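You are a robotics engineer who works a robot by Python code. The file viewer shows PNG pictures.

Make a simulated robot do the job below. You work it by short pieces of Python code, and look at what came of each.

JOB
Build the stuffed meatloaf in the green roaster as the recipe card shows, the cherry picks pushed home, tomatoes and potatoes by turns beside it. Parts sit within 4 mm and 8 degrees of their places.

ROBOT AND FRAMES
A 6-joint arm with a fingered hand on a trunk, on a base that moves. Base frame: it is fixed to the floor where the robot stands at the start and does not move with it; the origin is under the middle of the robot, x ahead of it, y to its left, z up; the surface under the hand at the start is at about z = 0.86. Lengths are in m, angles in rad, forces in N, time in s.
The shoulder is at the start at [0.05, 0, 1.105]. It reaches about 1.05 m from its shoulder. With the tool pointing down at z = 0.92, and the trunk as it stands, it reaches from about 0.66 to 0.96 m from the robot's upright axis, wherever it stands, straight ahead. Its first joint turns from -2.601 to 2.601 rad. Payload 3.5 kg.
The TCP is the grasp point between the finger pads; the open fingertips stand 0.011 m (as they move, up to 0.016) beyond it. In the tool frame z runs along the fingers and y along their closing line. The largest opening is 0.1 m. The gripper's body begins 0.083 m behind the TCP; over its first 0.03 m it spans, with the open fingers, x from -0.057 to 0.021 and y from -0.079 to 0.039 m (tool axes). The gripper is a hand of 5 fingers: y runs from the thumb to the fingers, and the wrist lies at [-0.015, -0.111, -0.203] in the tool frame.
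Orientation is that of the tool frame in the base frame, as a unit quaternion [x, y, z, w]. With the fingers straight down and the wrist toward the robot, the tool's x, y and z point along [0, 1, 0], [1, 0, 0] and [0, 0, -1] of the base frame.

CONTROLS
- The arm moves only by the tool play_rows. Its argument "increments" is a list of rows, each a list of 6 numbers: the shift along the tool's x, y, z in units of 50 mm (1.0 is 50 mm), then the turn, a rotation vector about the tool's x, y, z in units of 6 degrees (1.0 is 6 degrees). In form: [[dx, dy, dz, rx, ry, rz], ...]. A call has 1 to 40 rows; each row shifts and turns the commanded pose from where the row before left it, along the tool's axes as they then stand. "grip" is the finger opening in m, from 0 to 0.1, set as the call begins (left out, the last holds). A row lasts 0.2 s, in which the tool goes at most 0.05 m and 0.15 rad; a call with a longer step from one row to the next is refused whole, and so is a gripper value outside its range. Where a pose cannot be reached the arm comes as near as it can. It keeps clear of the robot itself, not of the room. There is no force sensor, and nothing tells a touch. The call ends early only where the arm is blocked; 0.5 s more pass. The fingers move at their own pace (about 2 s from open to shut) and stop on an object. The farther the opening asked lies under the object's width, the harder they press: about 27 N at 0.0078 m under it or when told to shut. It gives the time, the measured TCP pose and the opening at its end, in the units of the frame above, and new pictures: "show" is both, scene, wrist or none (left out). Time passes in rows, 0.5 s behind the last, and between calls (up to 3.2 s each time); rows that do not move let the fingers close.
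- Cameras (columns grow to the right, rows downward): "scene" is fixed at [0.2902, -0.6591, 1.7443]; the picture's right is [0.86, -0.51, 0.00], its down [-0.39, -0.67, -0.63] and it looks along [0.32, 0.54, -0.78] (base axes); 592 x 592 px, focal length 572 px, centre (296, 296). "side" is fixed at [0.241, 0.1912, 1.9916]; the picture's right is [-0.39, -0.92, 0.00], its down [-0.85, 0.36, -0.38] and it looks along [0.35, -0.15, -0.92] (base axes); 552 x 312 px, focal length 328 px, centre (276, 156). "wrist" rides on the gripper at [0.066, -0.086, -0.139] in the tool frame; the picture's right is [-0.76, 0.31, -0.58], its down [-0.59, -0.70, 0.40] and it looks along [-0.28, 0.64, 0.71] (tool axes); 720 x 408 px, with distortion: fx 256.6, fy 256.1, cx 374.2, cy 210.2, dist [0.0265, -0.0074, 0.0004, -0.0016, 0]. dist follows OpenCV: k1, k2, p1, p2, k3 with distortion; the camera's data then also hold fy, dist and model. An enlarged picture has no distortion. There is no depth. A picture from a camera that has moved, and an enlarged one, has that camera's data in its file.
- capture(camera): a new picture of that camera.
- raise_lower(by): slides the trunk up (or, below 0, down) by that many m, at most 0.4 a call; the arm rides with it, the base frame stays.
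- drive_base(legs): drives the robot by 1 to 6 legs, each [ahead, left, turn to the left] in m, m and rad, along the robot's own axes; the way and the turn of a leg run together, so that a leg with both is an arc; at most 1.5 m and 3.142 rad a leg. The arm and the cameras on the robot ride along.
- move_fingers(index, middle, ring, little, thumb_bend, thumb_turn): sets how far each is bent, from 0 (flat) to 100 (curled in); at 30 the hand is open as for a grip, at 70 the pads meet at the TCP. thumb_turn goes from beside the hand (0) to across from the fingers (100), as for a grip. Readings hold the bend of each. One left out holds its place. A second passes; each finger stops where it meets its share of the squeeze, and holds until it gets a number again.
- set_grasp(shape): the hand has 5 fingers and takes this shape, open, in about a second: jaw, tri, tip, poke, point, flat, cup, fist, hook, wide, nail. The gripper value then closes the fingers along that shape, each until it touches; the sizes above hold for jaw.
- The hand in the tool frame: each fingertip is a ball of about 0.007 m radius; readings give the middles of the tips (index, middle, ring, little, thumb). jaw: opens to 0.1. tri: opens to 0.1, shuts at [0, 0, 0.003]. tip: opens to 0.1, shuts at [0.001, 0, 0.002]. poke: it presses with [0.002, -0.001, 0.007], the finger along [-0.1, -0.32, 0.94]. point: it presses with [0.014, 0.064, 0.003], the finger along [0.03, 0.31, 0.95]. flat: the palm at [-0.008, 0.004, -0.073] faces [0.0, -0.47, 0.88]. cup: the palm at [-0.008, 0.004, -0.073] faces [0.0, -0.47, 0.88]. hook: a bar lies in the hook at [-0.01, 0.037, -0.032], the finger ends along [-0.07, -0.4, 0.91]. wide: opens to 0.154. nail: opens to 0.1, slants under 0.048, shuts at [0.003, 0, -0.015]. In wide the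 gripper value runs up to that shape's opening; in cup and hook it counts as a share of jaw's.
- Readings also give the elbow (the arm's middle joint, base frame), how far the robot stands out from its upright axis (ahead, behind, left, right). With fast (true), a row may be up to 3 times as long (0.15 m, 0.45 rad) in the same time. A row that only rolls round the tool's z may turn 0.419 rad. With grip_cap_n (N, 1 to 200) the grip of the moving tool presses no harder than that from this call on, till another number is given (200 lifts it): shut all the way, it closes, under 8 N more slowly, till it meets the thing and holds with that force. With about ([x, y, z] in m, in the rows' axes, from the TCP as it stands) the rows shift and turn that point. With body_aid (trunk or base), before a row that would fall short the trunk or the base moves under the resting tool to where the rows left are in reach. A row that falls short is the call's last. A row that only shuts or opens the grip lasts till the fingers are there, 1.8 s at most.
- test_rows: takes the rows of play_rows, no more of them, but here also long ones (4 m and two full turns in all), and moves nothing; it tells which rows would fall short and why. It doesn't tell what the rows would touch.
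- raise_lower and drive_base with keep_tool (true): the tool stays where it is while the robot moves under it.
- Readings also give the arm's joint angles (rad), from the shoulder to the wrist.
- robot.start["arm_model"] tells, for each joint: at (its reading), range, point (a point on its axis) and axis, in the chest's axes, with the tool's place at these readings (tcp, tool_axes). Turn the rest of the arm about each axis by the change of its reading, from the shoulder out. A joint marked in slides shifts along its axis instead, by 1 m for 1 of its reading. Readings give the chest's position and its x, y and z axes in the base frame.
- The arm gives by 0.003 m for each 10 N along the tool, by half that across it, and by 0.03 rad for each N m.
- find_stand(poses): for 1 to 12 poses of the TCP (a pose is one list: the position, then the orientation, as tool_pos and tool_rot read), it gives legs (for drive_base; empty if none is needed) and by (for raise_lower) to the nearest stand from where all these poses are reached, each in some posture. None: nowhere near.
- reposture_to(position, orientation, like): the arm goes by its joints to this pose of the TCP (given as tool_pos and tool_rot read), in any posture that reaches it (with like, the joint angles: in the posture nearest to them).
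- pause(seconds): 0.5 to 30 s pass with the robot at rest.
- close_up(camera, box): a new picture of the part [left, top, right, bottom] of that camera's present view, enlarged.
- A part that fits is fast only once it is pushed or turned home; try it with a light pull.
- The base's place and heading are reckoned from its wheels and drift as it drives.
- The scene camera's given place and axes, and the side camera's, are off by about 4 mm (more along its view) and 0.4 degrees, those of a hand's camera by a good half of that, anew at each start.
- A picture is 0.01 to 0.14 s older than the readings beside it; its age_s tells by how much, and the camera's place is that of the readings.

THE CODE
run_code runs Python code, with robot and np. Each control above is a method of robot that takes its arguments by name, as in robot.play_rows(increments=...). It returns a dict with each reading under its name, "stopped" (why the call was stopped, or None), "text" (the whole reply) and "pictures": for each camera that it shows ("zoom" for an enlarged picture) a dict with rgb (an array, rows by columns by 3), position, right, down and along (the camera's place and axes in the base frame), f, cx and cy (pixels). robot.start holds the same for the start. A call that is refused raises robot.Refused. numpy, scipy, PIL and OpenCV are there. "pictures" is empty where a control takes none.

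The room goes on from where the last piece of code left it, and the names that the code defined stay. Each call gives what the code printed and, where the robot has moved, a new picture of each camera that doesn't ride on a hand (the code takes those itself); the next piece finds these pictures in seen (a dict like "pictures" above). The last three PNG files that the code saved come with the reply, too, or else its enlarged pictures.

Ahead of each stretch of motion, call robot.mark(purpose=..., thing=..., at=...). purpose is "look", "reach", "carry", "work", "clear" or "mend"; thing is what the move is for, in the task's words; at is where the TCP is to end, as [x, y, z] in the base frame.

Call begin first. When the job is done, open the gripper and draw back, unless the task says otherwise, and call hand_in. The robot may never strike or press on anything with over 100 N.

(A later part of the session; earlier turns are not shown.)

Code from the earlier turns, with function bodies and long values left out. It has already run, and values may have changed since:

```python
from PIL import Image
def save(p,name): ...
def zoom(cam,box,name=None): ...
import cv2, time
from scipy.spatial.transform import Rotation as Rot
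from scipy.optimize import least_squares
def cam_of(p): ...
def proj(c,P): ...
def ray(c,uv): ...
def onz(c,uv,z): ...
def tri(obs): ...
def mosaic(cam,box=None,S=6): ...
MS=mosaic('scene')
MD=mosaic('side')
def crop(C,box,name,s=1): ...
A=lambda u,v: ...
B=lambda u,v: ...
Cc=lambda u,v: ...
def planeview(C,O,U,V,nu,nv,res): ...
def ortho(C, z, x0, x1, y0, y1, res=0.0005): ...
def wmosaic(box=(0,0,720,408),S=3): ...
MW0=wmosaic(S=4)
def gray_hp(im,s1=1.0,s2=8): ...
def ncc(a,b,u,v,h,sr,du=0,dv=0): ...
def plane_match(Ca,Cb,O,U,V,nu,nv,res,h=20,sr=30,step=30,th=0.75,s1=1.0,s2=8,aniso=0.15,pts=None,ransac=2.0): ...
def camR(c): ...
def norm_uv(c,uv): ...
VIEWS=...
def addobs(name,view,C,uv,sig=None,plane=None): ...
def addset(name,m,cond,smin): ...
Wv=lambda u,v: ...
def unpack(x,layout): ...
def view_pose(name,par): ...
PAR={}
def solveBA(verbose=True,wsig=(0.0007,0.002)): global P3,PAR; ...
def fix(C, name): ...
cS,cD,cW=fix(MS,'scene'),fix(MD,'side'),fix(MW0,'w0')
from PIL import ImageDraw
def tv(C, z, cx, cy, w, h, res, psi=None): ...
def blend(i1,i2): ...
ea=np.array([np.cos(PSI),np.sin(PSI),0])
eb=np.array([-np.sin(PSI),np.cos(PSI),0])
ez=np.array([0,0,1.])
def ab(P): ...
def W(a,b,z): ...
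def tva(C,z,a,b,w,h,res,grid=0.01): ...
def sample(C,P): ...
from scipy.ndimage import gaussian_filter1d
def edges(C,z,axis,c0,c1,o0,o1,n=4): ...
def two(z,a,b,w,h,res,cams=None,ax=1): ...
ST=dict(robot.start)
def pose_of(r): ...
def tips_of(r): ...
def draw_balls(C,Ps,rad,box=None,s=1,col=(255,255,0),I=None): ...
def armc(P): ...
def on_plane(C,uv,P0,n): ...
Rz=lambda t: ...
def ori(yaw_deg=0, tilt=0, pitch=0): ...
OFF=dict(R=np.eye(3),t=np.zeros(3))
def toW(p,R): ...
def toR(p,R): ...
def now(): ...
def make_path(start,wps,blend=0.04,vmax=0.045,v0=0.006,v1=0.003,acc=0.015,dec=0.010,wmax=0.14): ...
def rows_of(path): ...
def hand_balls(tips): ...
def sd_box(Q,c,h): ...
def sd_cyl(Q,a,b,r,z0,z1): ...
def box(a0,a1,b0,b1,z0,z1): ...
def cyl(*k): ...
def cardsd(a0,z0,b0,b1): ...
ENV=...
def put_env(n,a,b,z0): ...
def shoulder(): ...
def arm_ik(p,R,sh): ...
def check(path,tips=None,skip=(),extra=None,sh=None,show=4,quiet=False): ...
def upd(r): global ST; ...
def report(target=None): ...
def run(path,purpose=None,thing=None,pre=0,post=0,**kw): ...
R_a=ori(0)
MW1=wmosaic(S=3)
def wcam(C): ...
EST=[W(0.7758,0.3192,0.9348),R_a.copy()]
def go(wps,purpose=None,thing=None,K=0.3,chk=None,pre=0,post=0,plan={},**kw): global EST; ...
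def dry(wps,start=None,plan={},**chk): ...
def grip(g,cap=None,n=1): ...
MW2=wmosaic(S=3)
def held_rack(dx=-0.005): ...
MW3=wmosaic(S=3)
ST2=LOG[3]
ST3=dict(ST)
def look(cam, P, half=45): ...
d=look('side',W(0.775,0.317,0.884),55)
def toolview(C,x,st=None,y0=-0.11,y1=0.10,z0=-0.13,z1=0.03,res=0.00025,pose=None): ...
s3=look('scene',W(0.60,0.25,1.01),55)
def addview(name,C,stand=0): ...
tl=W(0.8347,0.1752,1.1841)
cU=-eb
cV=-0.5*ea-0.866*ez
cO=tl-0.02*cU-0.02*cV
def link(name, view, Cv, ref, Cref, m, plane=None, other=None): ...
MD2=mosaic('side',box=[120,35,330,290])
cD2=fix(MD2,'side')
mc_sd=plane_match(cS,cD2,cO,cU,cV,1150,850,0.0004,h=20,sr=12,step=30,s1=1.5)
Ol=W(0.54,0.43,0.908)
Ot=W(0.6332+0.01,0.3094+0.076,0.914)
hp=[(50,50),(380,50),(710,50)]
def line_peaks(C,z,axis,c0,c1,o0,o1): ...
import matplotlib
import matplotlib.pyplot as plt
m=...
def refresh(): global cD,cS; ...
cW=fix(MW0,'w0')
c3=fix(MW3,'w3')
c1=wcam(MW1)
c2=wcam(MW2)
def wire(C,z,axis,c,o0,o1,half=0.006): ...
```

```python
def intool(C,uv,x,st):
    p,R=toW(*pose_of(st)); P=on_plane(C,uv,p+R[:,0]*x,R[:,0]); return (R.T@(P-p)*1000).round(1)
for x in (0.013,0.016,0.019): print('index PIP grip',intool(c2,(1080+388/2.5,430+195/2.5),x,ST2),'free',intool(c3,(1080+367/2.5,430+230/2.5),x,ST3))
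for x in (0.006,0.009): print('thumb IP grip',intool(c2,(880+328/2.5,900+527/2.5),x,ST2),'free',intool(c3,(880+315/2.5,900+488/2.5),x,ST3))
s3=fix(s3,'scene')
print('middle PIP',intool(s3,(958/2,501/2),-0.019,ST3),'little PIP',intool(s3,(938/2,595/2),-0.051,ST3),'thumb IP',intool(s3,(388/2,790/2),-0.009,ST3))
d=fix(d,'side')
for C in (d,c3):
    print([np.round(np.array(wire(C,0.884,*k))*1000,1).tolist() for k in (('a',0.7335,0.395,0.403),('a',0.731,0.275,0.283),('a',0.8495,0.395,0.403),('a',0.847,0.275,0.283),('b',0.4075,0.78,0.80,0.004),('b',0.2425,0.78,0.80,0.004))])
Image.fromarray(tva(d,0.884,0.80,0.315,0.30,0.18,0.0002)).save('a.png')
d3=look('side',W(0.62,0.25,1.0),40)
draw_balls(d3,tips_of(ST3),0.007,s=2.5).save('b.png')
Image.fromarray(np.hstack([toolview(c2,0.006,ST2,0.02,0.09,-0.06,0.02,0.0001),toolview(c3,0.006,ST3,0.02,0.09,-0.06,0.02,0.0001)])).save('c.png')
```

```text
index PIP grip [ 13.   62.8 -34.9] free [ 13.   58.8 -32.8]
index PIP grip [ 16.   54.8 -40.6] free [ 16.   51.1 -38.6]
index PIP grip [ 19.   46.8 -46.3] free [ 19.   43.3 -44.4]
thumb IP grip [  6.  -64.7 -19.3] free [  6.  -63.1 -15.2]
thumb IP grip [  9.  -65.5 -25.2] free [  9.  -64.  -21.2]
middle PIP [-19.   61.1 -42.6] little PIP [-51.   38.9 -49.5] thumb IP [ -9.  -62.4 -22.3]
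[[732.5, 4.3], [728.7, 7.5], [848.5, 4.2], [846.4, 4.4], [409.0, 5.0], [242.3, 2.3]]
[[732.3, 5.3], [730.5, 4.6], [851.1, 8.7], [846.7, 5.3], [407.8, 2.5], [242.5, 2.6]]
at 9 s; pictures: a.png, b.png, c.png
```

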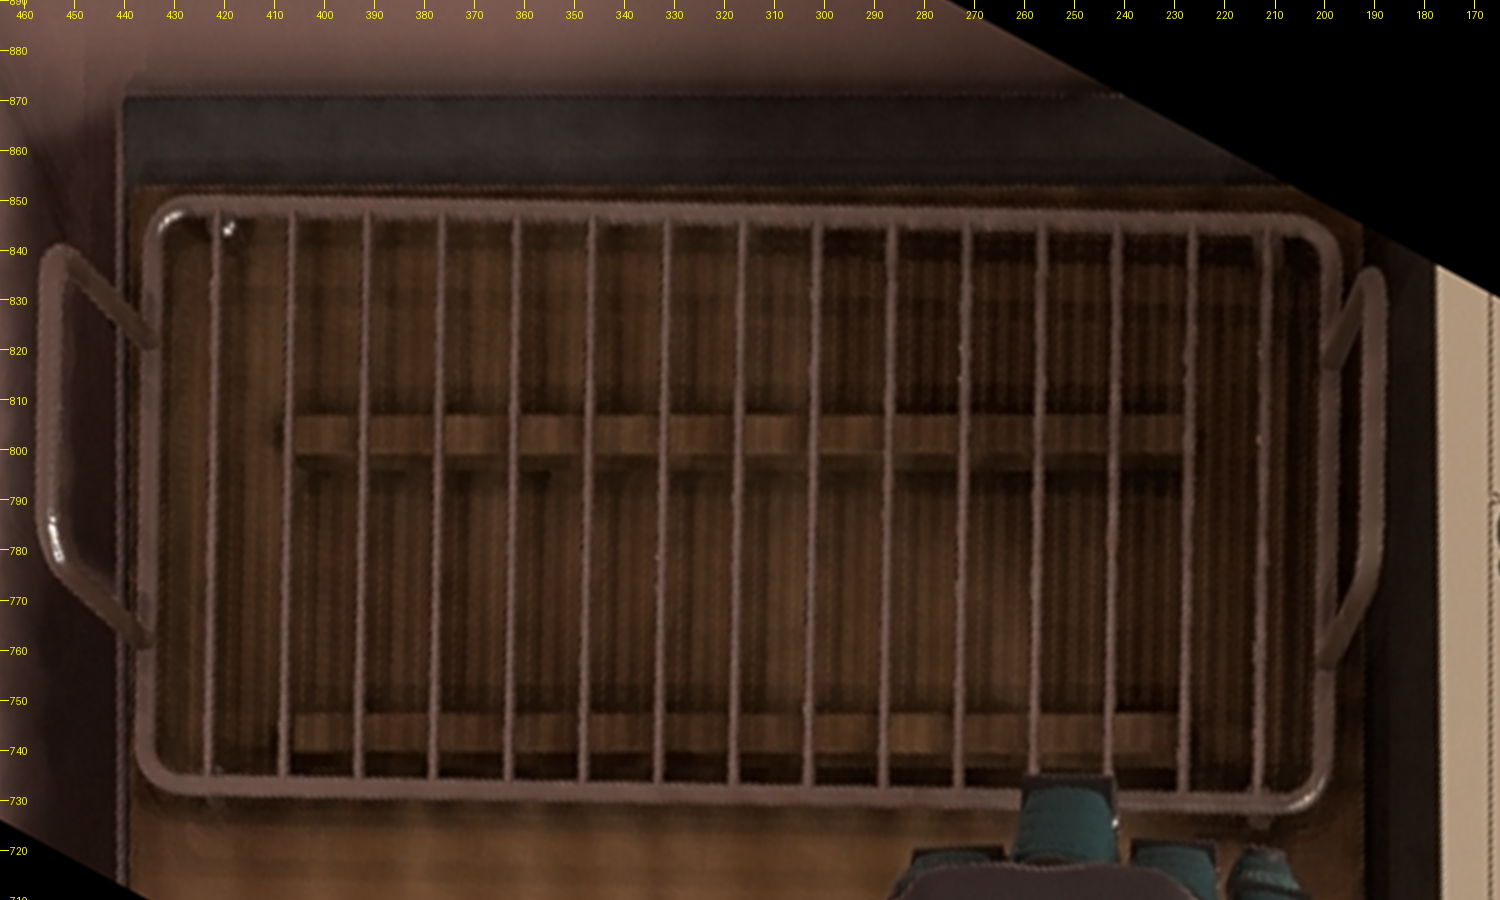

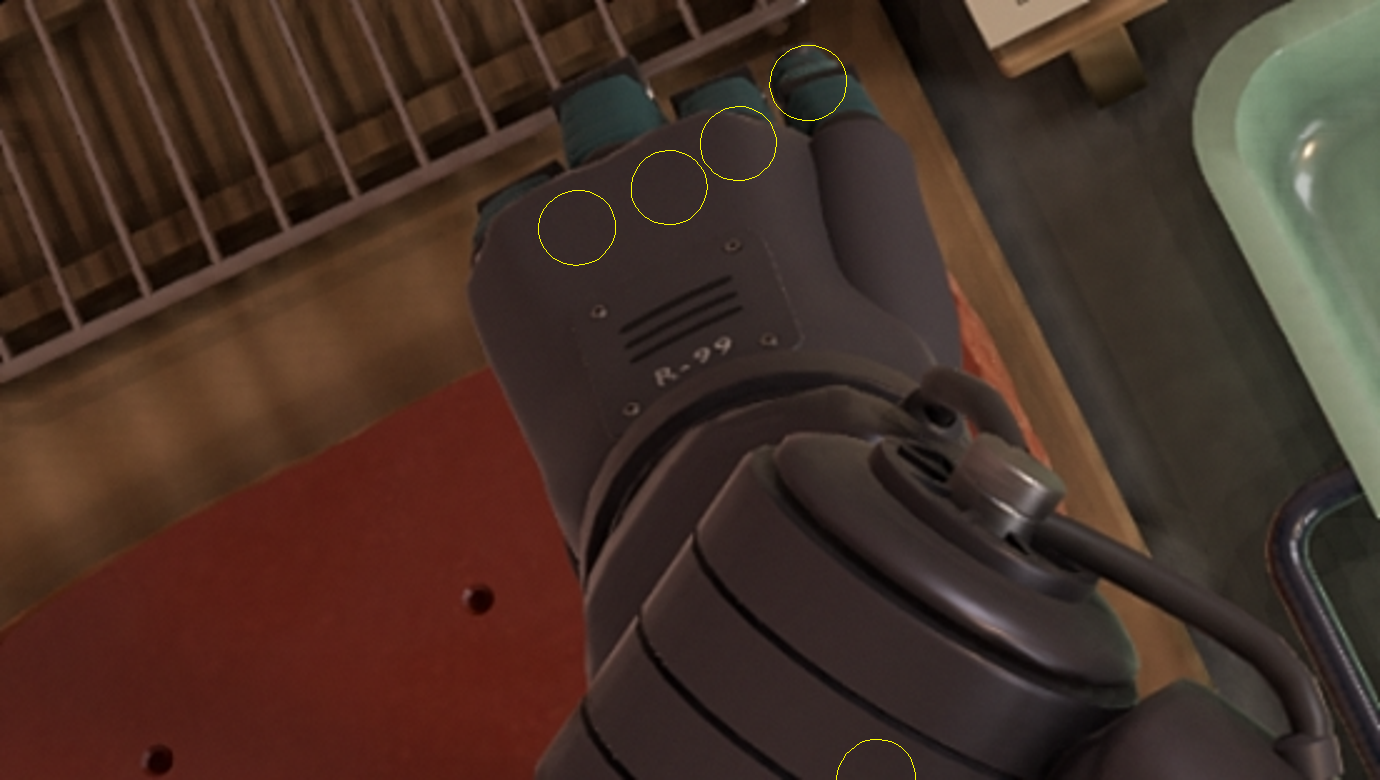

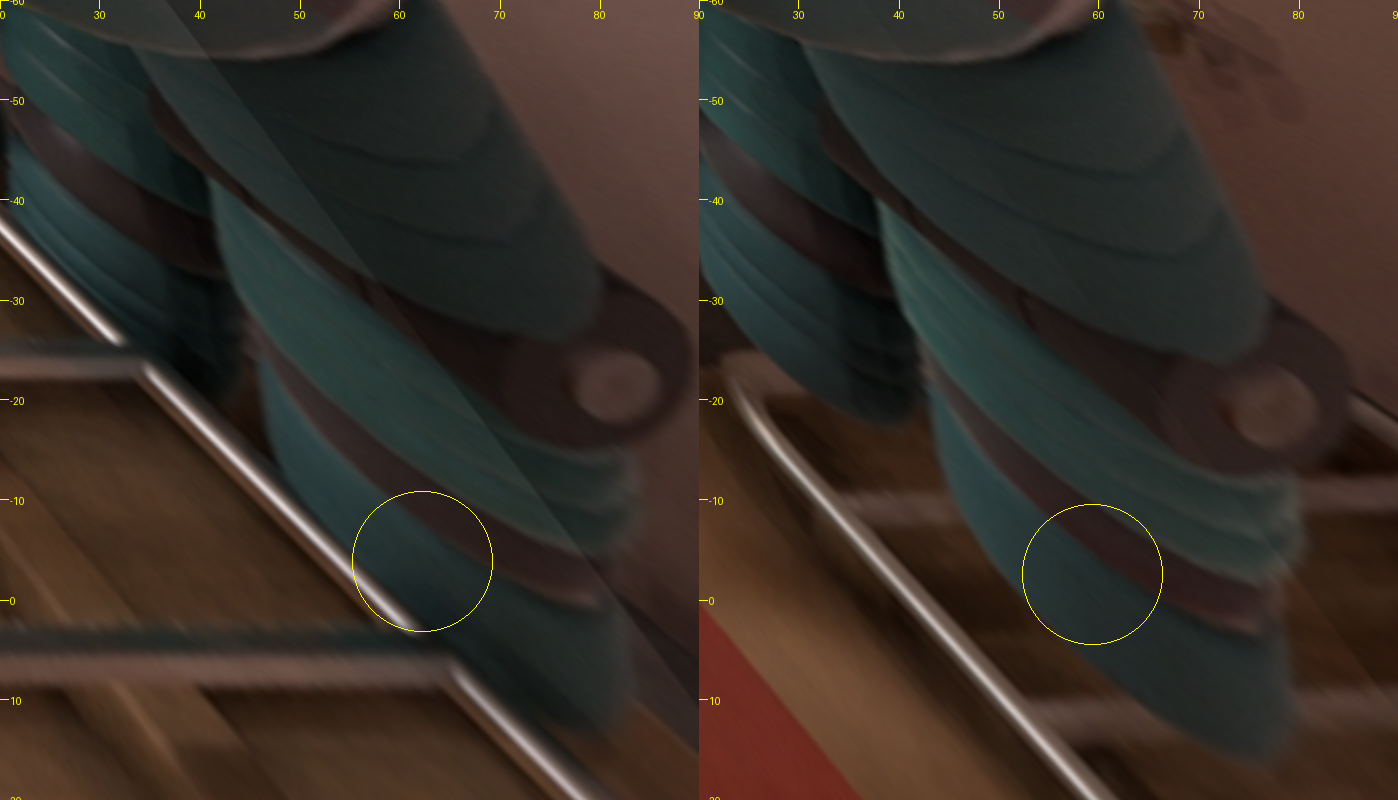

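```python
put_env('rack',0.7895,0.3175,0.872)
R_r=ori(-1.0,0,-1.3)
wps=[(W(0.789,0.3215,0.955),R_r,0.05),(W(0.7893,0.3215,0.8785),R_r)]
tp=[[0.0058,0.0705,-0.009],[-0.0112,0.0703,-0.004],[-0.0276,0.0704,-0.008],[-0.045,0.065,-0.03],[0,-0.0717,-0.005]]
dry(wps,tips=tp,show=6)
go(wps,'mend','rack',grip=0.128,grip_cap_n=200,plan=dict(dec=0.005,v1=0.002)); print(ST['fingertips'])
grip(0.106)
ST4=dict(ST); MW4=wmosaic(box=(90,50,560,408),S=3); c4=wcam(MW4)
draw_balls(c4,tips_of(ST4),[0.007]*4+[0.0085],[500,250,1200,1074],1.6).save('a.png')
s4=look('scene',W(0.74,0.32,0.885),25); draw_balls(s4,tips_of(ST4),[0.007]*4+[0.0085],s=1.5).save('b.png')
```

```text
rows 9 reach 0.514..0.706 j5 1.13 | rack-middle 1.8@9; boardL-middle 2.0@9; counter-middle 13.9@9; back wall-index 14.9@9; top-thumb 27.0@7; card-little 38.5@2
t 11.8 tcp [789.4 323.7 878.9] grip 0.1260 err mm [0.1 2.2 0.4] deg [-0.03  0.08 -0.02] stopped None chest z 1.1049
[[0.0061, 0.0696, -0.0091], [-0.0105, 0.0708, -0.0046], [-0.0284, 0.0723, -0.0077], [-0.0439, 0.0657, -0.0306], [-0.0001, -0.0712, -0.0044]]
t 13.1 tcp [790.2 322.9 879.3] grip 0.1157 err mm [0.8 0.7 0.7] deg [-0.11 -0.18  0.15] stopped None chest z 1.1049
  tips [[5.3, 63.9, -5.2], [-11.0, 64.3, -0.4], [-28.5, 65.6, -4.8], [-43.7, 54.8, -20.6], [1.1, -64.7, -1.0]] [26.0, 26.0, 25.0, 28.0, 0.0, 100.0]
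at 13 s; pictures: scene, side, a.png, b.png
```

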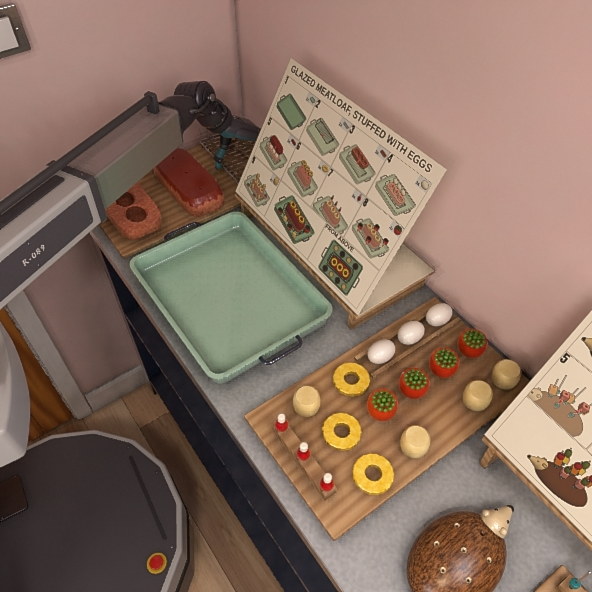

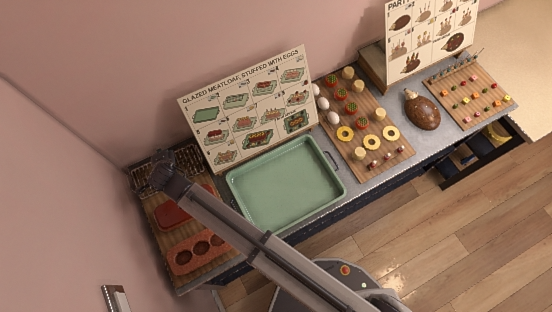

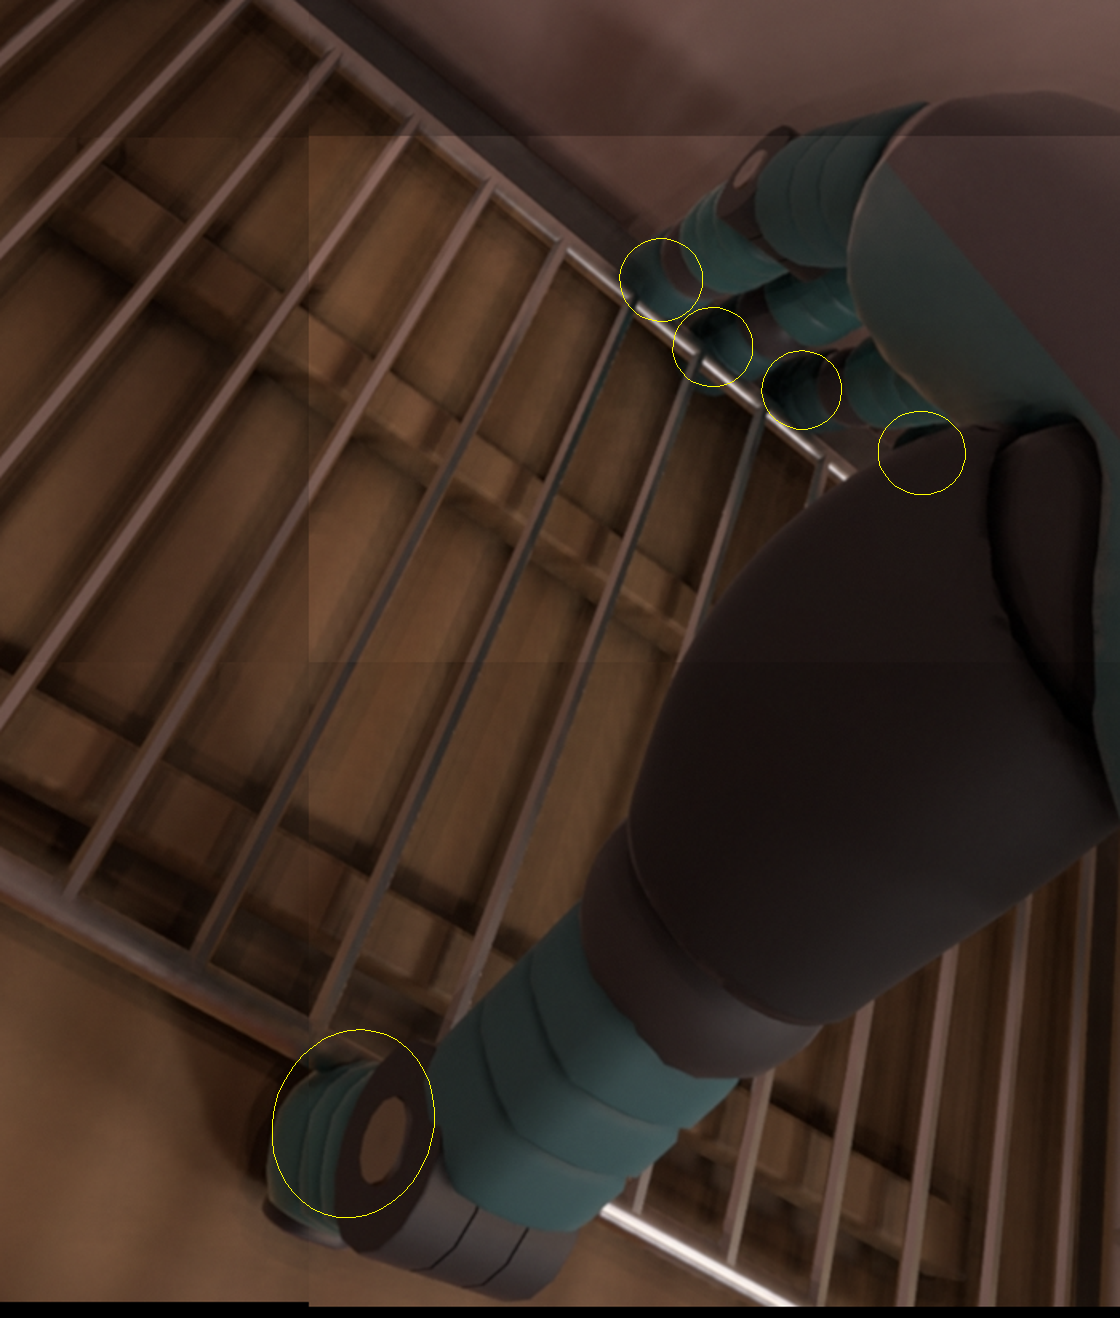

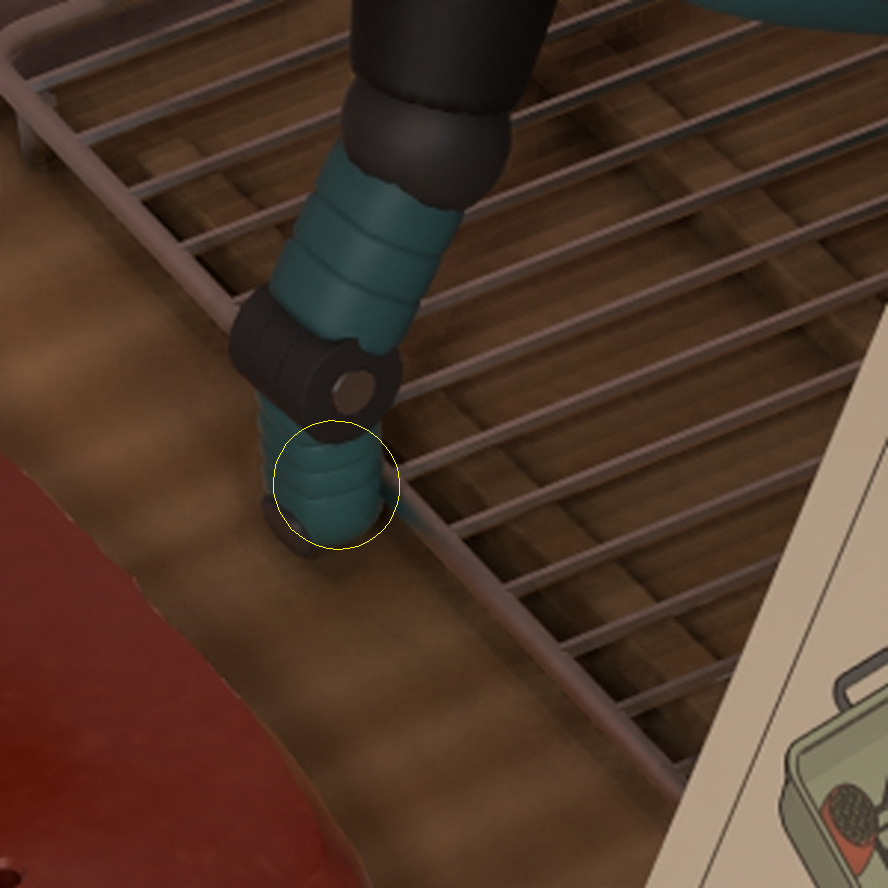

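```python
for k in ('rack','handleL','handleR'): ENV.pop(k)
go([(W(0.7893,0.3235,0.897),R_r)],'carry','rack',plan=dict(vmax=0.006,v0=0.0015,acc=0.0015,v1=0.005))
print(ST['fingertips'])
ST5=dict(ST); MW5=wmosaic(box=(90,50,560,408),S=3); c5=wcam(MW5)
draw_balls(c5,tips_of(ST5),[0.007]*4+[0.0085],[0,0,1410,1074],1.0).save('a.png')
s4=look('scene',W(0.76,0.33,0.895),35); draw_balls(s4,tips_of(ST5),[0.007]*4+[0.0085],s=1.5).save('b.png')
```

```text
t 14.6 tcp [790.1 323.8 896.7] grip 0.1141 err mm [ 0.8  0.3 -0.3] deg [-0.03  0.08 -0.02] stopped None chest z 1.1049
[[0.0071, 0.0645, -0.0047], [-0.0106, 0.0642, 0.0004], [-0.0285, 0.0656, -0.0048], [-0.0437, 0.0548, -0.0206], [0.0008, -0.065, -0.0001]]
at 15 s; pictures: scene, side, a.png, b.png
```

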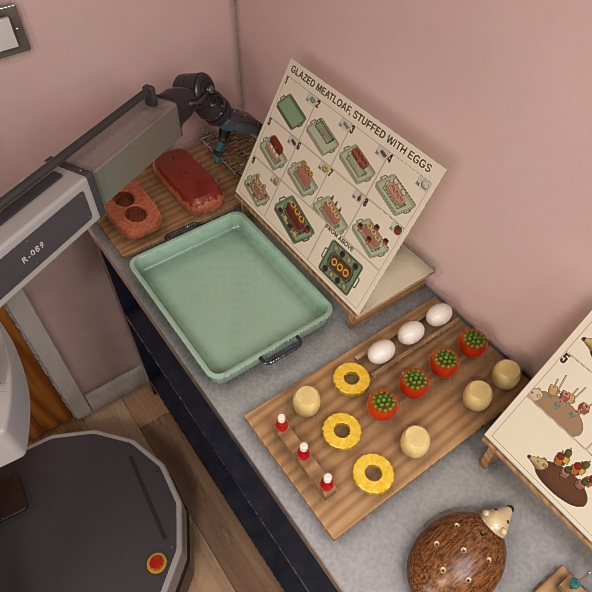

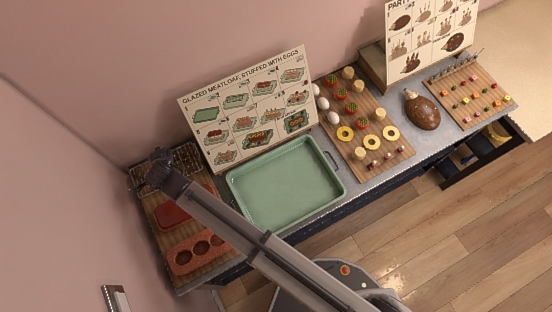

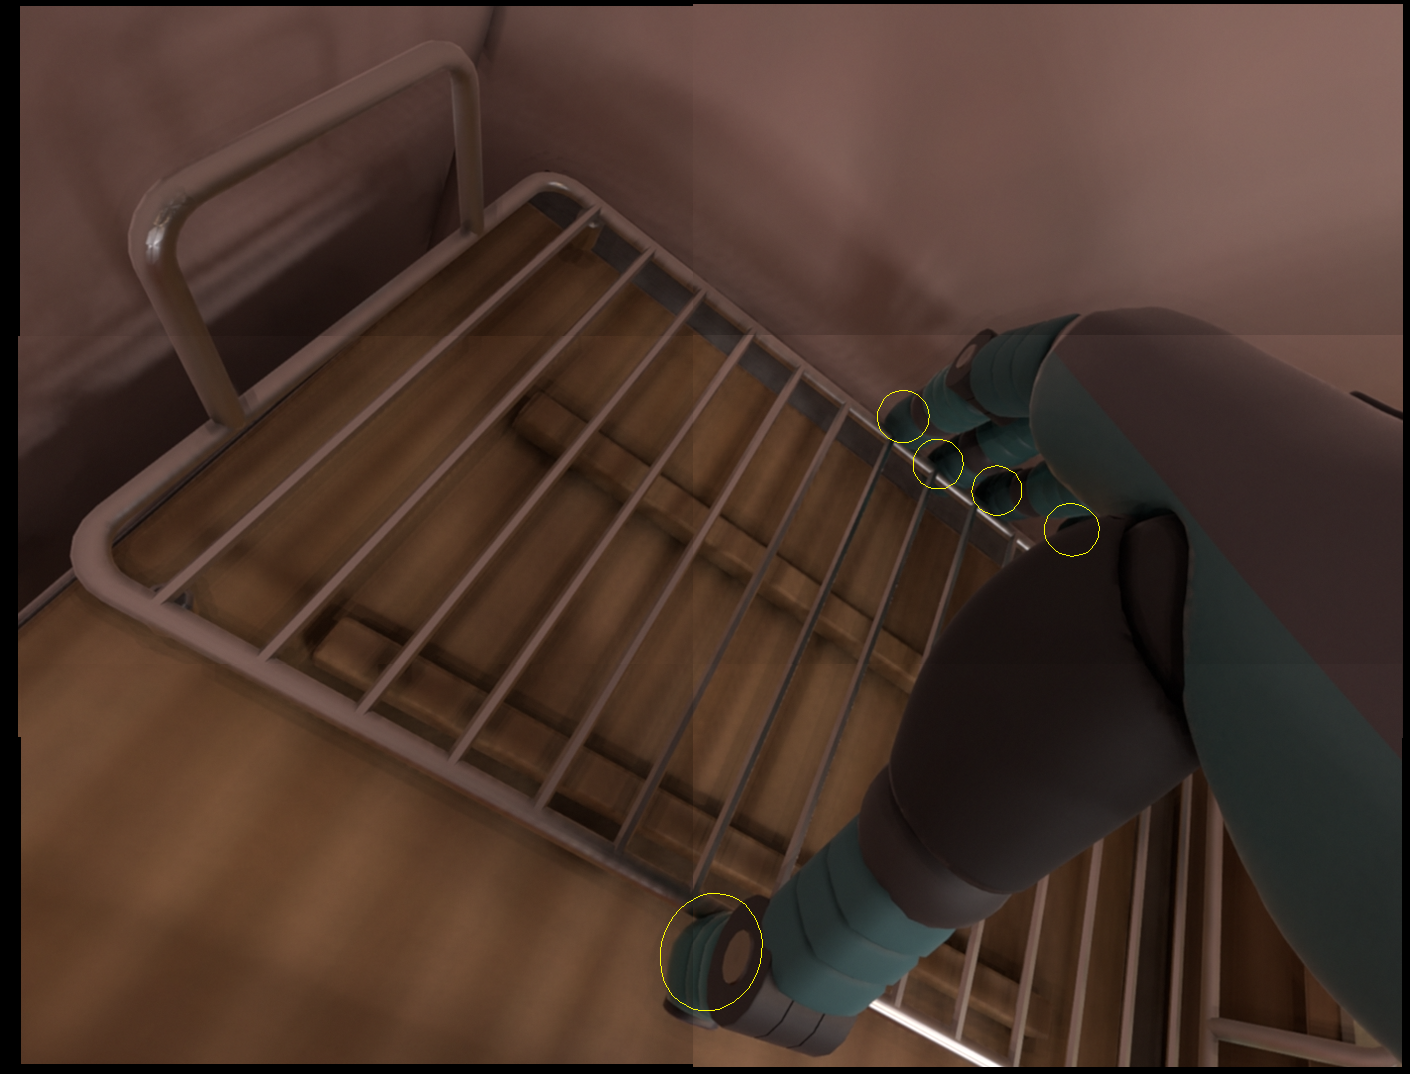

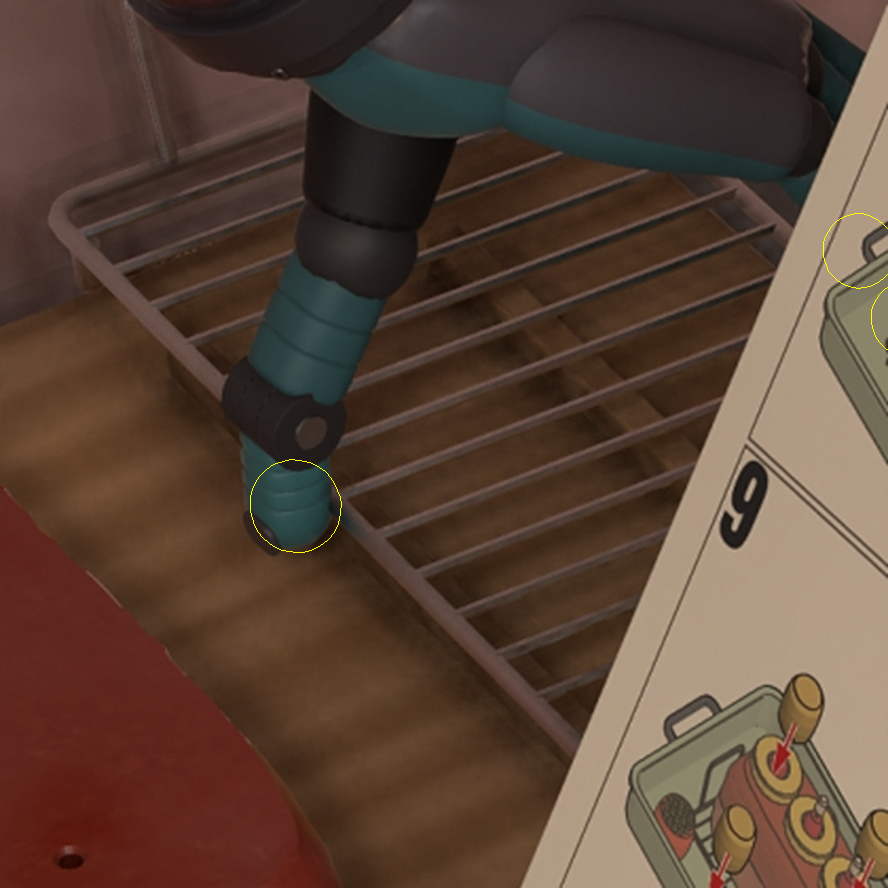

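```python
g4=cv2.cvtColor(MW4['rgb'],cv2.COLOR_RGB2GRAY); g5=cv2.cvtColor(MW5['rgb'],cv2.COLOR_RGB2GRAY)
Image.fromarray(np.clip(np.dstack([g4,g5,g5]).astype(float)*1.8,0,255).astype(np.uint8)).save('a.png')
```

```text
at 15 s; pictures: a.png
```

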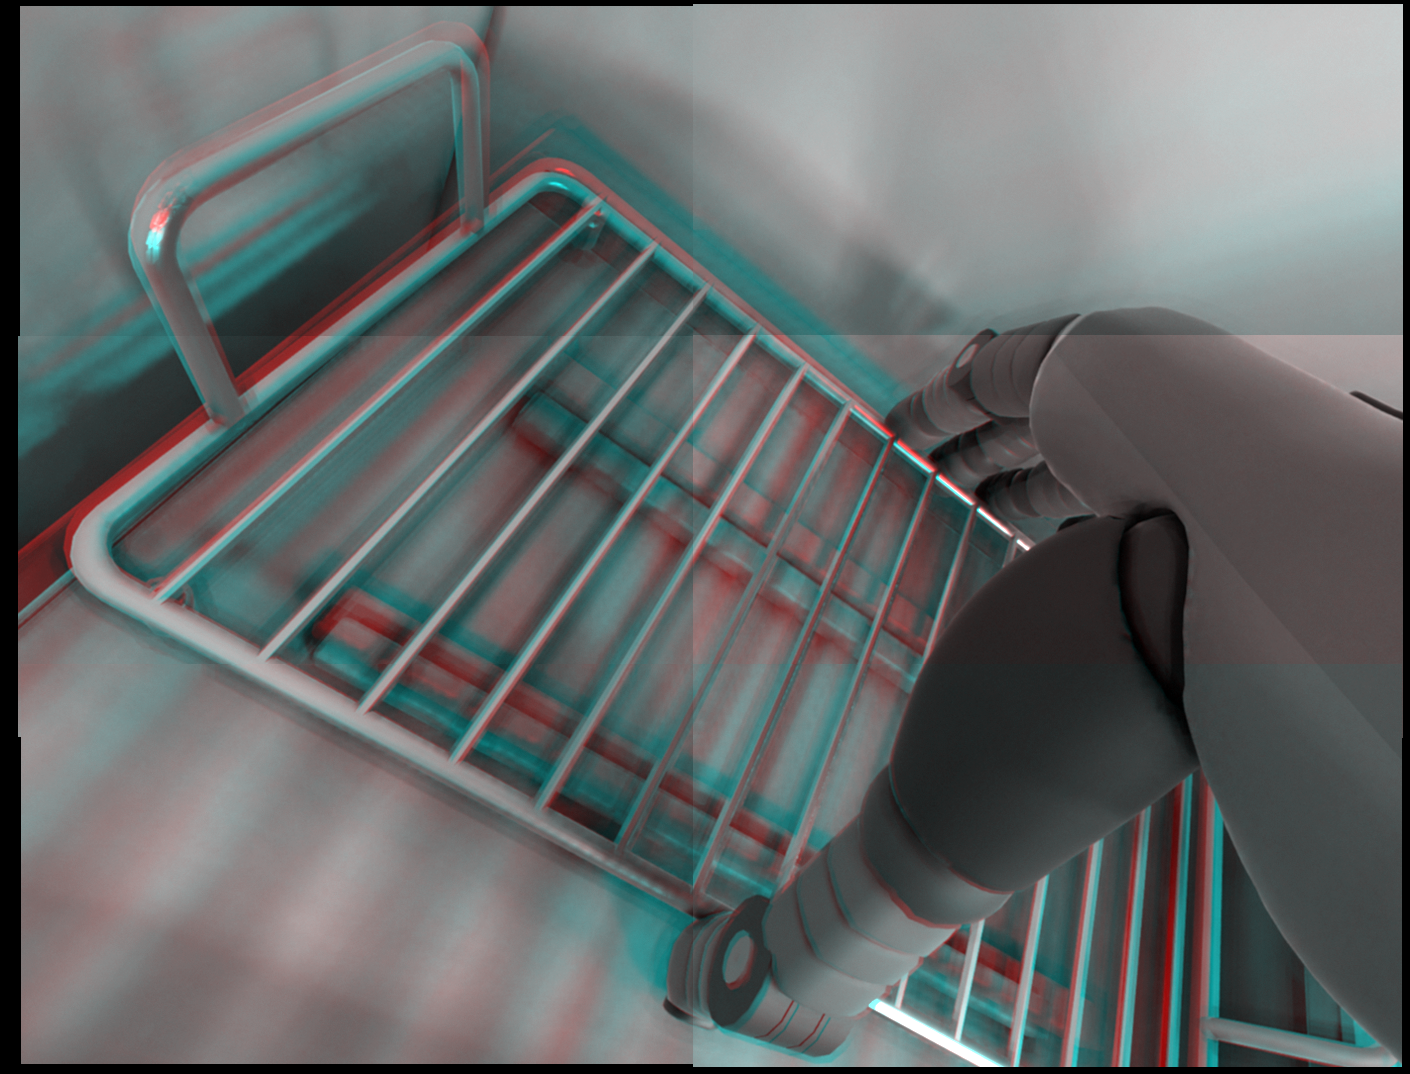

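```python
upd(robot.pause(seconds=1.5)); report(); print(ST['fingertips'])
MW6=wmosaic(box=(90,50,560,408),S=3)
def anag(A_,B_,name='a.png',g=1.8):
    g4=cv2.cvtColor(A_['rgb'],cv2.COLOR_RGB2GRAY); g5=cv2.cvtColor(B_['rgb'],cv2.COLOR_RGB2GRAY)
    Image.fromarray(np.clip(np.dstack([g4,g5,g5]).astype(float)*g,0,255).astype(np.uint8)).save(name)
anag(MW5,MW6)
```

```text
t 16.1 tcp [789.9 323.7 896.4] grip 0.1120 stopped None chest z 1.1049
[[0.0071, 0.0645, -0.0047], [-0.0106, 0.0642, 0.0004], [-0.0272, 0.0653, -0.004], [-0.0437, 0.0548, -0.0206], [0.0002, -0.0648, -0.0004]]
at 16 s; pictures: scene, side, a.png
```

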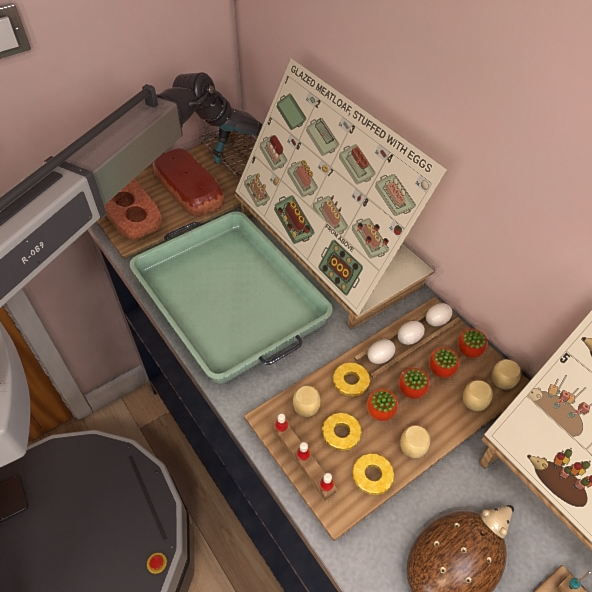

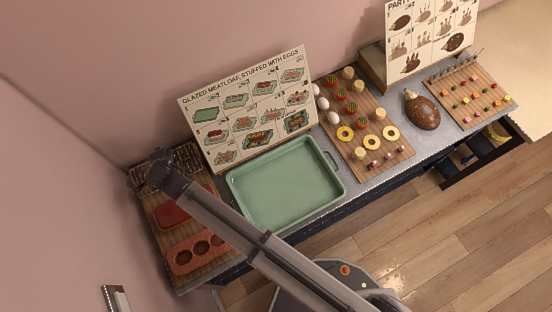

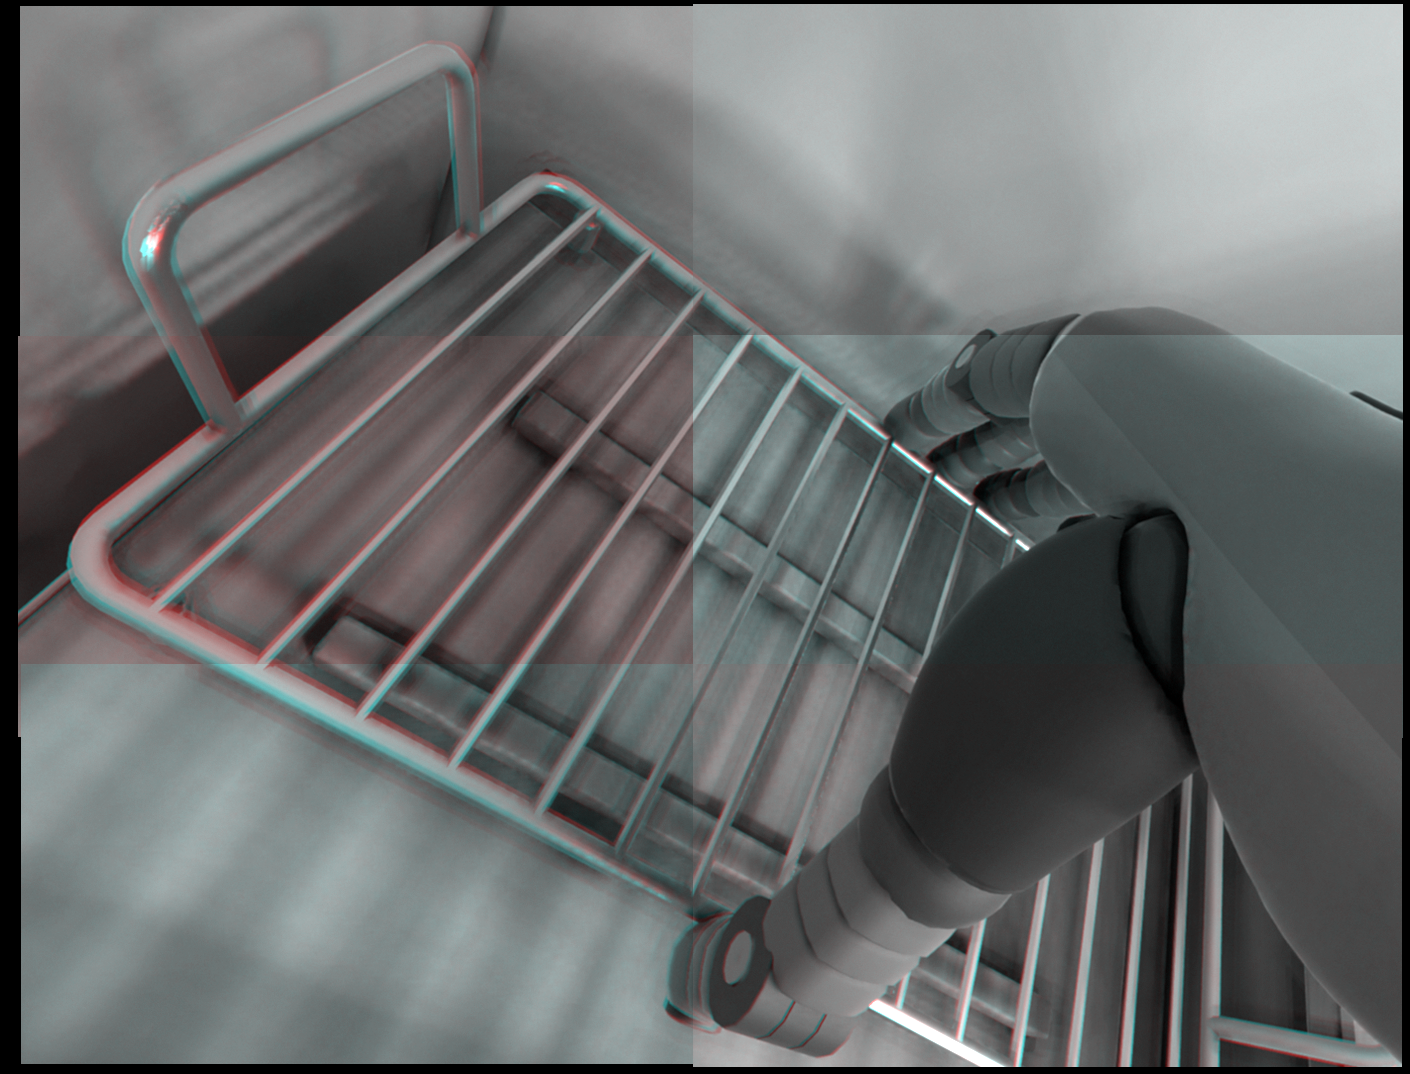

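```python
def cam_in_tool(C):
    # the wrist picture's camera in the tool frame (nominal mount averaged, with the fitted correction)
    p=np.array([0.0651,-0.0871,-0.1374]); R=Rot.from_rotvec([-0.657,0.7957,2.4239]).as_matrix(); d=PAR['mount']
    p,R=p+R@d[:3],R@Rot.from_rotvec(d[3:]).as_matrix(); D=dict(C); D['position']=p; D['right'],D['down'],D['along']=R.T; return D
def rack_segments():
    S=[]
    for k in range(-7,8): S.append((np.array([k*0.015,-0.052,-0.0002]),np.array([k*0.015,0.052,-0.0002]),0.001))
    for y in (-0.058,0.058):
        for k in range(-7,7): S.append((np.array([k*0.015+0.003,y,0]),np.array([k*0.015+0.012,y,0]),0.002))
    for x in (-0.118,0.118):
        S.append((np.array([x,-0.046,0]),np.array([x,-0.036,0]),0.002)); S.append((np.array([x,-0.022,0]),np.array([x,0.022,0]),0.002))
    return S
RSEG=rack_segments()
def blue(C):
    im=C['rgb'].astype(np.float32); return (im[...,2]+3)/(im[...,0]+3)
def fit_rack(Cs,p,R,iters=4,verbose=True,keep=None):
    # rack axes: x along its length, y across, z down; finds the wires' centre lines by their grey colour
    for it in range(iters):
        obs=[]
        for C in Cs:
            im=C['rgb'].astype(np.float32); 
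            for A_,B_,r in RSEG:
                n=max(2,int(np.linalg.norm(B_-A_)/0.008))
                for t in (np.arange(n)+0.5)/n:
                    X=A_+(B_-A_)*t; P=p+R@X; dirv=R@(B_-A_); dirv/=np.linalg.norm(dirv)
                    v=P-C['position']; nrm=np.cross(dirv,v); nrm/=np.linalg.norm(nrm)
                    q=proj(C,P)[0]
                    if not(12<q[0]<im.shape[1]-12 and 12<q[1]<im.shape[0]-12): continue
                    ss=np.arange(-0.006,0.00601,0.0001)
                    pr=np.mean([sample(C,P+dirv*e+np.outer(ss,nrm)) for e in (-0.002,-0.001,0,0.001,0.002)],0)
                    g=gaussian_filter1d(np.log(pr+6),1.5,axis=0,order=1); k=int(round(r/0.0001))
                    a_,b_=g[:-2*k],g[2*k:]; sc=np.minimum(np.linalg.norm(a_,axis=1),np.linalg.norm(b_,axis=1))*((a_*b_).sum(1)<0)
                    cs=ss[k:-k]; sc=sc*(np.abs(cs)<(0.004 if it==0 else 0.0015)); j=sc.argmax()
                    if sc[j]>0.02: obs.append((X,P+nrm*cs[j],nrm,C['position'],dirv))
        X=np.array([o[0] for o in obs]); Q=np.array([o[1] for o in obs]); N=np.array([np.cross(o[4],o[1]-o[3]) for o in obs]); N/=np.linalg.norm(N,axis=1)[:,None]
        f=lambda x:(((p+x[:3])+X@(Rot.from_rotvec(x[3:]).as_matrix()@R).T-Q)*N).sum(1)*1000
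        s=least_squares(f,np.zeros(6),loss='cauchy',f_scale=0.5 if it==0 else 0.15,x_scale=[0.001]*3+[0.01]*3)
        p,R=p+s.x[:3],Rot.from_rotvec(s.x[3:]).as_matrix()@R
    if verbose: print('n',len(obs),'med',np.median(np.abs(s.fun)).round(3),end=' ')
    return p,R
for nm,C,p in (('first grip',MW2,[-0.0055,-0.001,-0.003]),('grip',MW4,[-0.0055,-0.0005,-0.005]),('lift',MW5,[-0.0055,-0.0005,-0.004]),('pause',MW6,[-0.0055,-0.0005,-0.004])):
    R=np.eye(3) if nm=='first grip' else Rot.from_rotvec([np.radians(1.3),0,0]).as_matrix().T
    p,R=fit_rack([cam_in_tool(C)],np.array(p),R,5)
    print(nm,(p*1000).round(2),np.degrees(Rot.from_matrix(R).as_rotvec()).round(2),'idx',((p+R@[0.012,0.058,0])*1000).round(2),'ring',((p+R@[-0.022,0.058,0])*1000).round(2),'thumb',((p+R@[0.006,-0.058,0])*1000).round(2))
```

```text
n 187 med 0.167 first grip [-5.85 -3.3  -1.31] [ 0.4  -0.11  0.2 ] idx [ 5.95 54.74 -0.89] ring [-28.05  54.63  -0.95] thumb [  0.35 -61.27  -1.7 ]
n 187 med 0.104 grip [-5.76 -1.79 -2.96] [-0.97  0.02  0.67] idx [ 5.56 56.34 -3.94] ring [-28.44  55.94  -3.93] thumb [  0.93 -59.71  -1.98]
n 193 med 0.106 lift [-5.33 -1.62 -2.09] [-0.62 -1.85  0.82] idx [ 5.84 56.54 -2.35] ring [-28.14  56.05  -3.44] thumb [  1.48 -59.53  -1.26]
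n 190 med 0.112 pause [-5.45 -1.94 -2.  ] [-0.54 -1.95  0.44] idx [ 6.1  56.15 -2.14] ring [-27.87  55.88  -3.3 ] thumb [  0.99 -59.89  -1.24]
at 16 s; pictures: none, as the robot has not moved
```

```python
R_l=ori(0.4,-1.5,-0.6)
wps=[(W(0.782,0.326,0.95),R_r,0.035),(W(0.64,0.324,0.952),R_l,0.05),(W(0.613,0.252,0.952),R_l)]
dry(wps,extra=held_rack(),show=5,plan=dict(vmax=0.035,v0=0.004,acc=0.007,dec=0.007))
dry([(W(0.541,-0.020,0.952),R_l)],start=wps[-1][:2],extra=held_rack(),show=5)
go(wps,'carry','rack',plan=dict(vmax=0.035,v0=0.004,acc=0.007,dec=0.007))
print(ST['fingertips'])
if ST['grip_width']>0.1095 and ST['fingertips'][1][1]>0.062:
    dW=W(-0.072,-0.272,0); before=dict(ST)
    robot.mark(purpose='carry',thing='rack',at=[float(v) for v in (EST[0]+dW).round(4)])
    r=upd(robot.drive_base(legs=[[float(dW[0]),float(dW[1]),0.0]])); report(); print(r['text'])
```

```text
rows 12 reach 0.513..0.706 j5 1.11 | card-held 4.3@8; left wall-held 12.2@4; boardL-held 14.7@0; stand-held 16.6@9; back wall-ring 20.6@0
rows 10 reach 0.388..0.513 j5 1.10 | stand-held 20.9@0; card-held 22.3@0; top-middle 29.7@0; bottom-thumb 37.4@2; pan far-held 39.6@0
t 18.9 tcp [611.8 251.6 950.9] grip 0.1134 err mm [-1.2 -0.4 -1.1] deg [-0.09  0.06  0.12] stopped None chest z 1.1049
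[[0.006, 0.0622, -0.0048], [-0.0106, 0.0642, 0.0004], [-0.0283, 0.0645, -0.0025], [-0.0437, 0.0548, -0.0206], [0.0002, -0.0648, -0.0004]]
t 20.9 tcp [541.7 -17.8 952.4] grip 0.1131 stopped None chest z 1.1054
t: 20.9
tool_pos: [0.5411, 0.0309, 0.9524]
tool_rot: [0.672, 0.74, 0.003, -0.014]
grip_width: 0.1131
shape: wide
bend: [26.0, 26.0, 26.0, 29.0, 4.0, 100.0]
fingertips: [[0.0059, 0.0633, -0.0044], [-0.0106, 0.0642, 0.0004], [-0.0283, 0.0645, -0.0025], [-0.0437, 0.0548, -0.0206], [-0.0001, -0.0662, -0.0018]]
joint angles: [-0.565, 1.669, 0.0, 0.033, -0.281, -1.096, 0.529]
elbow: [0.3532, -0.0542, 1.1457]
trunk travel left (down, up): [-0.6, 0.11]
robot x, y, heading: [-0.0502, -0.2727, 0.001]
stands out: [0.665, 0.328, 0.377, 0.31]
chest position: [-0.047, -0.2713, 1.1054]
chest axes: [[1.0, -0.0026, 0.0007], [0.0026, 1.0, -0.0018], [-0.0007, 0.0018, 1.0]]
at 21 s; pictures: scene, side
```

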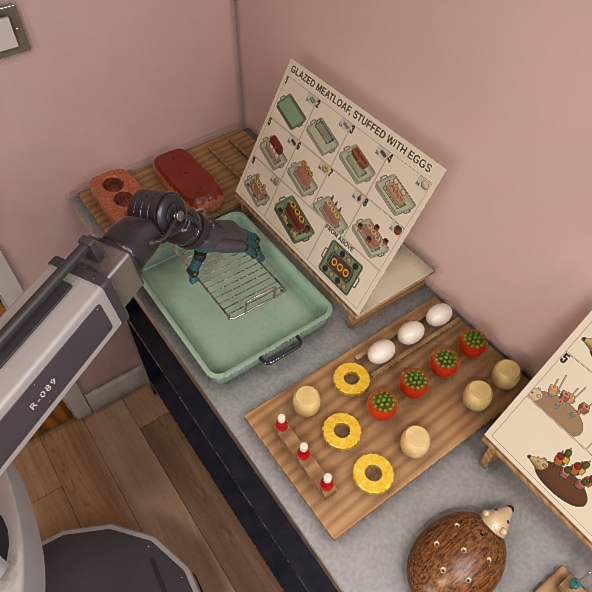

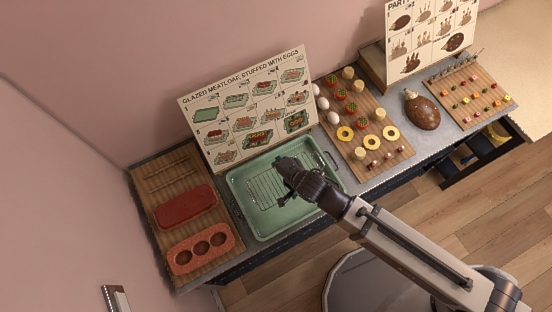

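```python
ST7=dict(ST); MW7=wmosaic(S=3)
Image.fromarray(MW7['rgb']).resize((1440,816),Image.LANCZOS).save('a.png')
m=plane_match(cS,wcam(MW7),cO,cU,cV,1150,850,0.0004,h=20,sr=30,step=30,s1=1.5); print(len(m))
addview('w7',MW7,1); link('card2','w7',MW7,'scene',MS,m,'card')
s=solveBA(2); refresh()
def set_off(k):
    d=PAR['stand%d'%k]; Z=Rz(d[2]); c0=np.array([0.55,0,0]); OFF['R']=Z; OFF['t']=c0-Z@c0+np.array([d[0],d[1],0])
set_off(1); report()
def look2(cam,P,half=45,wide=1):
    if wide==1: return look(cam,P,half)
    base={'scene':cS,'side':cD}[cam]; u,v=proj(base,P)[0]/6
    return fix(mosaic(cam,box=[int(u-half),int(v-half),int(u+half),int(v+half)]),cam)
s7=look2('scene',W(0.54,-0.025,0.95),85,2); d7=look2('side',W(0.54,-0.025,0.95),48,2)
p,R=fit_rack([cam_in_tool(MW7)],np.array([-0.0055,-0.002,-0.0015]),Rot.from_rotvec(np.radians([-0.5,-2,0.4])).as_matrix(),5); print('in hand',(p*1000).round(2),np.degrees(Rot.from_matrix(R).as_rotvec()).round(2))
pt,Rt=now(); pw,Rw=pt+Rt@p,Rt@R
def show_pose(n,p,R): print(n,(ab(p)*1000).round(2),'rot about a,b,z',np.degrees(ab(Rot.from_matrix(R@R_a.T).as_rotvec())).round(2))
show_pose('by tool',pw,Rw)
show_pose('by w7',*fit_rack([fix(MW7,'w7')],pw,Rw,4))
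pr,Rr=fit_rack([s7,d7],pw,Rw,5); show_pose('stereo',pr,Rr)
def draw_segs(C,p,R,S,s=1):
    I=Image.fromarray(C['rgb']); I=I.resize((int(I.width*s),int(I.height*s)),Image.BICUBIC); d=ImageDraw.Draw(I)
    for A_,B_,r in S: d.line([tuple(x) for x in proj(C,[p+R@A_,p+R@B_])*s],fill=(255,0,0))
    return I
draw_segs(s7,pr,Rr,RSEG,1.3).save('b.png'); draw_segs(d7,pr,Rr,RSEG,2).save('c.png')
```

```text
208
scene [ 0.24  5.43 -7.49  5.05  0.65 -4.12]
side [ 2.39  2.02  1.78 -2.79  0.29  0.69]
mount [-1.05 -3.54  1.39 -1.35 -1.16 -0.8 ]
w0 [-0.19  0.23 -0.35  1.44  0.53  0.22]
w1 [-0. -0. -0.  0.  0. -0.]
w2 [-0. -0. -0. -0. -0. -0.]
w3 [ 0.44  0.07  0.07 -0.66 -1.29 -0.07]
w7 [ 0.    0.    0.28 -0.81  1.5  -0.  ]
stand1 [ 0.43  0.25 -0.3 ]
{'scene': 0.04, 'side': 0.04, 'w0': 0.15, 'w3': 0.12, 'w7': 0.11}
loaf 0.9089 0.0001
pan 0.8648 0.0002
cnt 0.8602 0.0005
floor 0.0001 0.0008
t 20.9 tcp [542.1 -17.6 952.4] grip 0.1131 stopped None chest z 1.1054
n 183 med 0.091 in hand [-5.71 -2.15 -1.98] [-0.09 -2.64  0.54]
by tool [540.06 -23.35 954.27] rot about a,b,z [-1.22  0.74 -0.18]
n 181 med 0.085 by w7 [540.22 -23.21 953.69] rot about a,b,z [-1.34  0.81 -0.12]
n 315 med 0.104 stereo [540.31 -23.56 954.  ] rot about a,b,z [-1.34  0.75 -0.08]
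at 21 s; pictures: a.png, b.png, c.png
```

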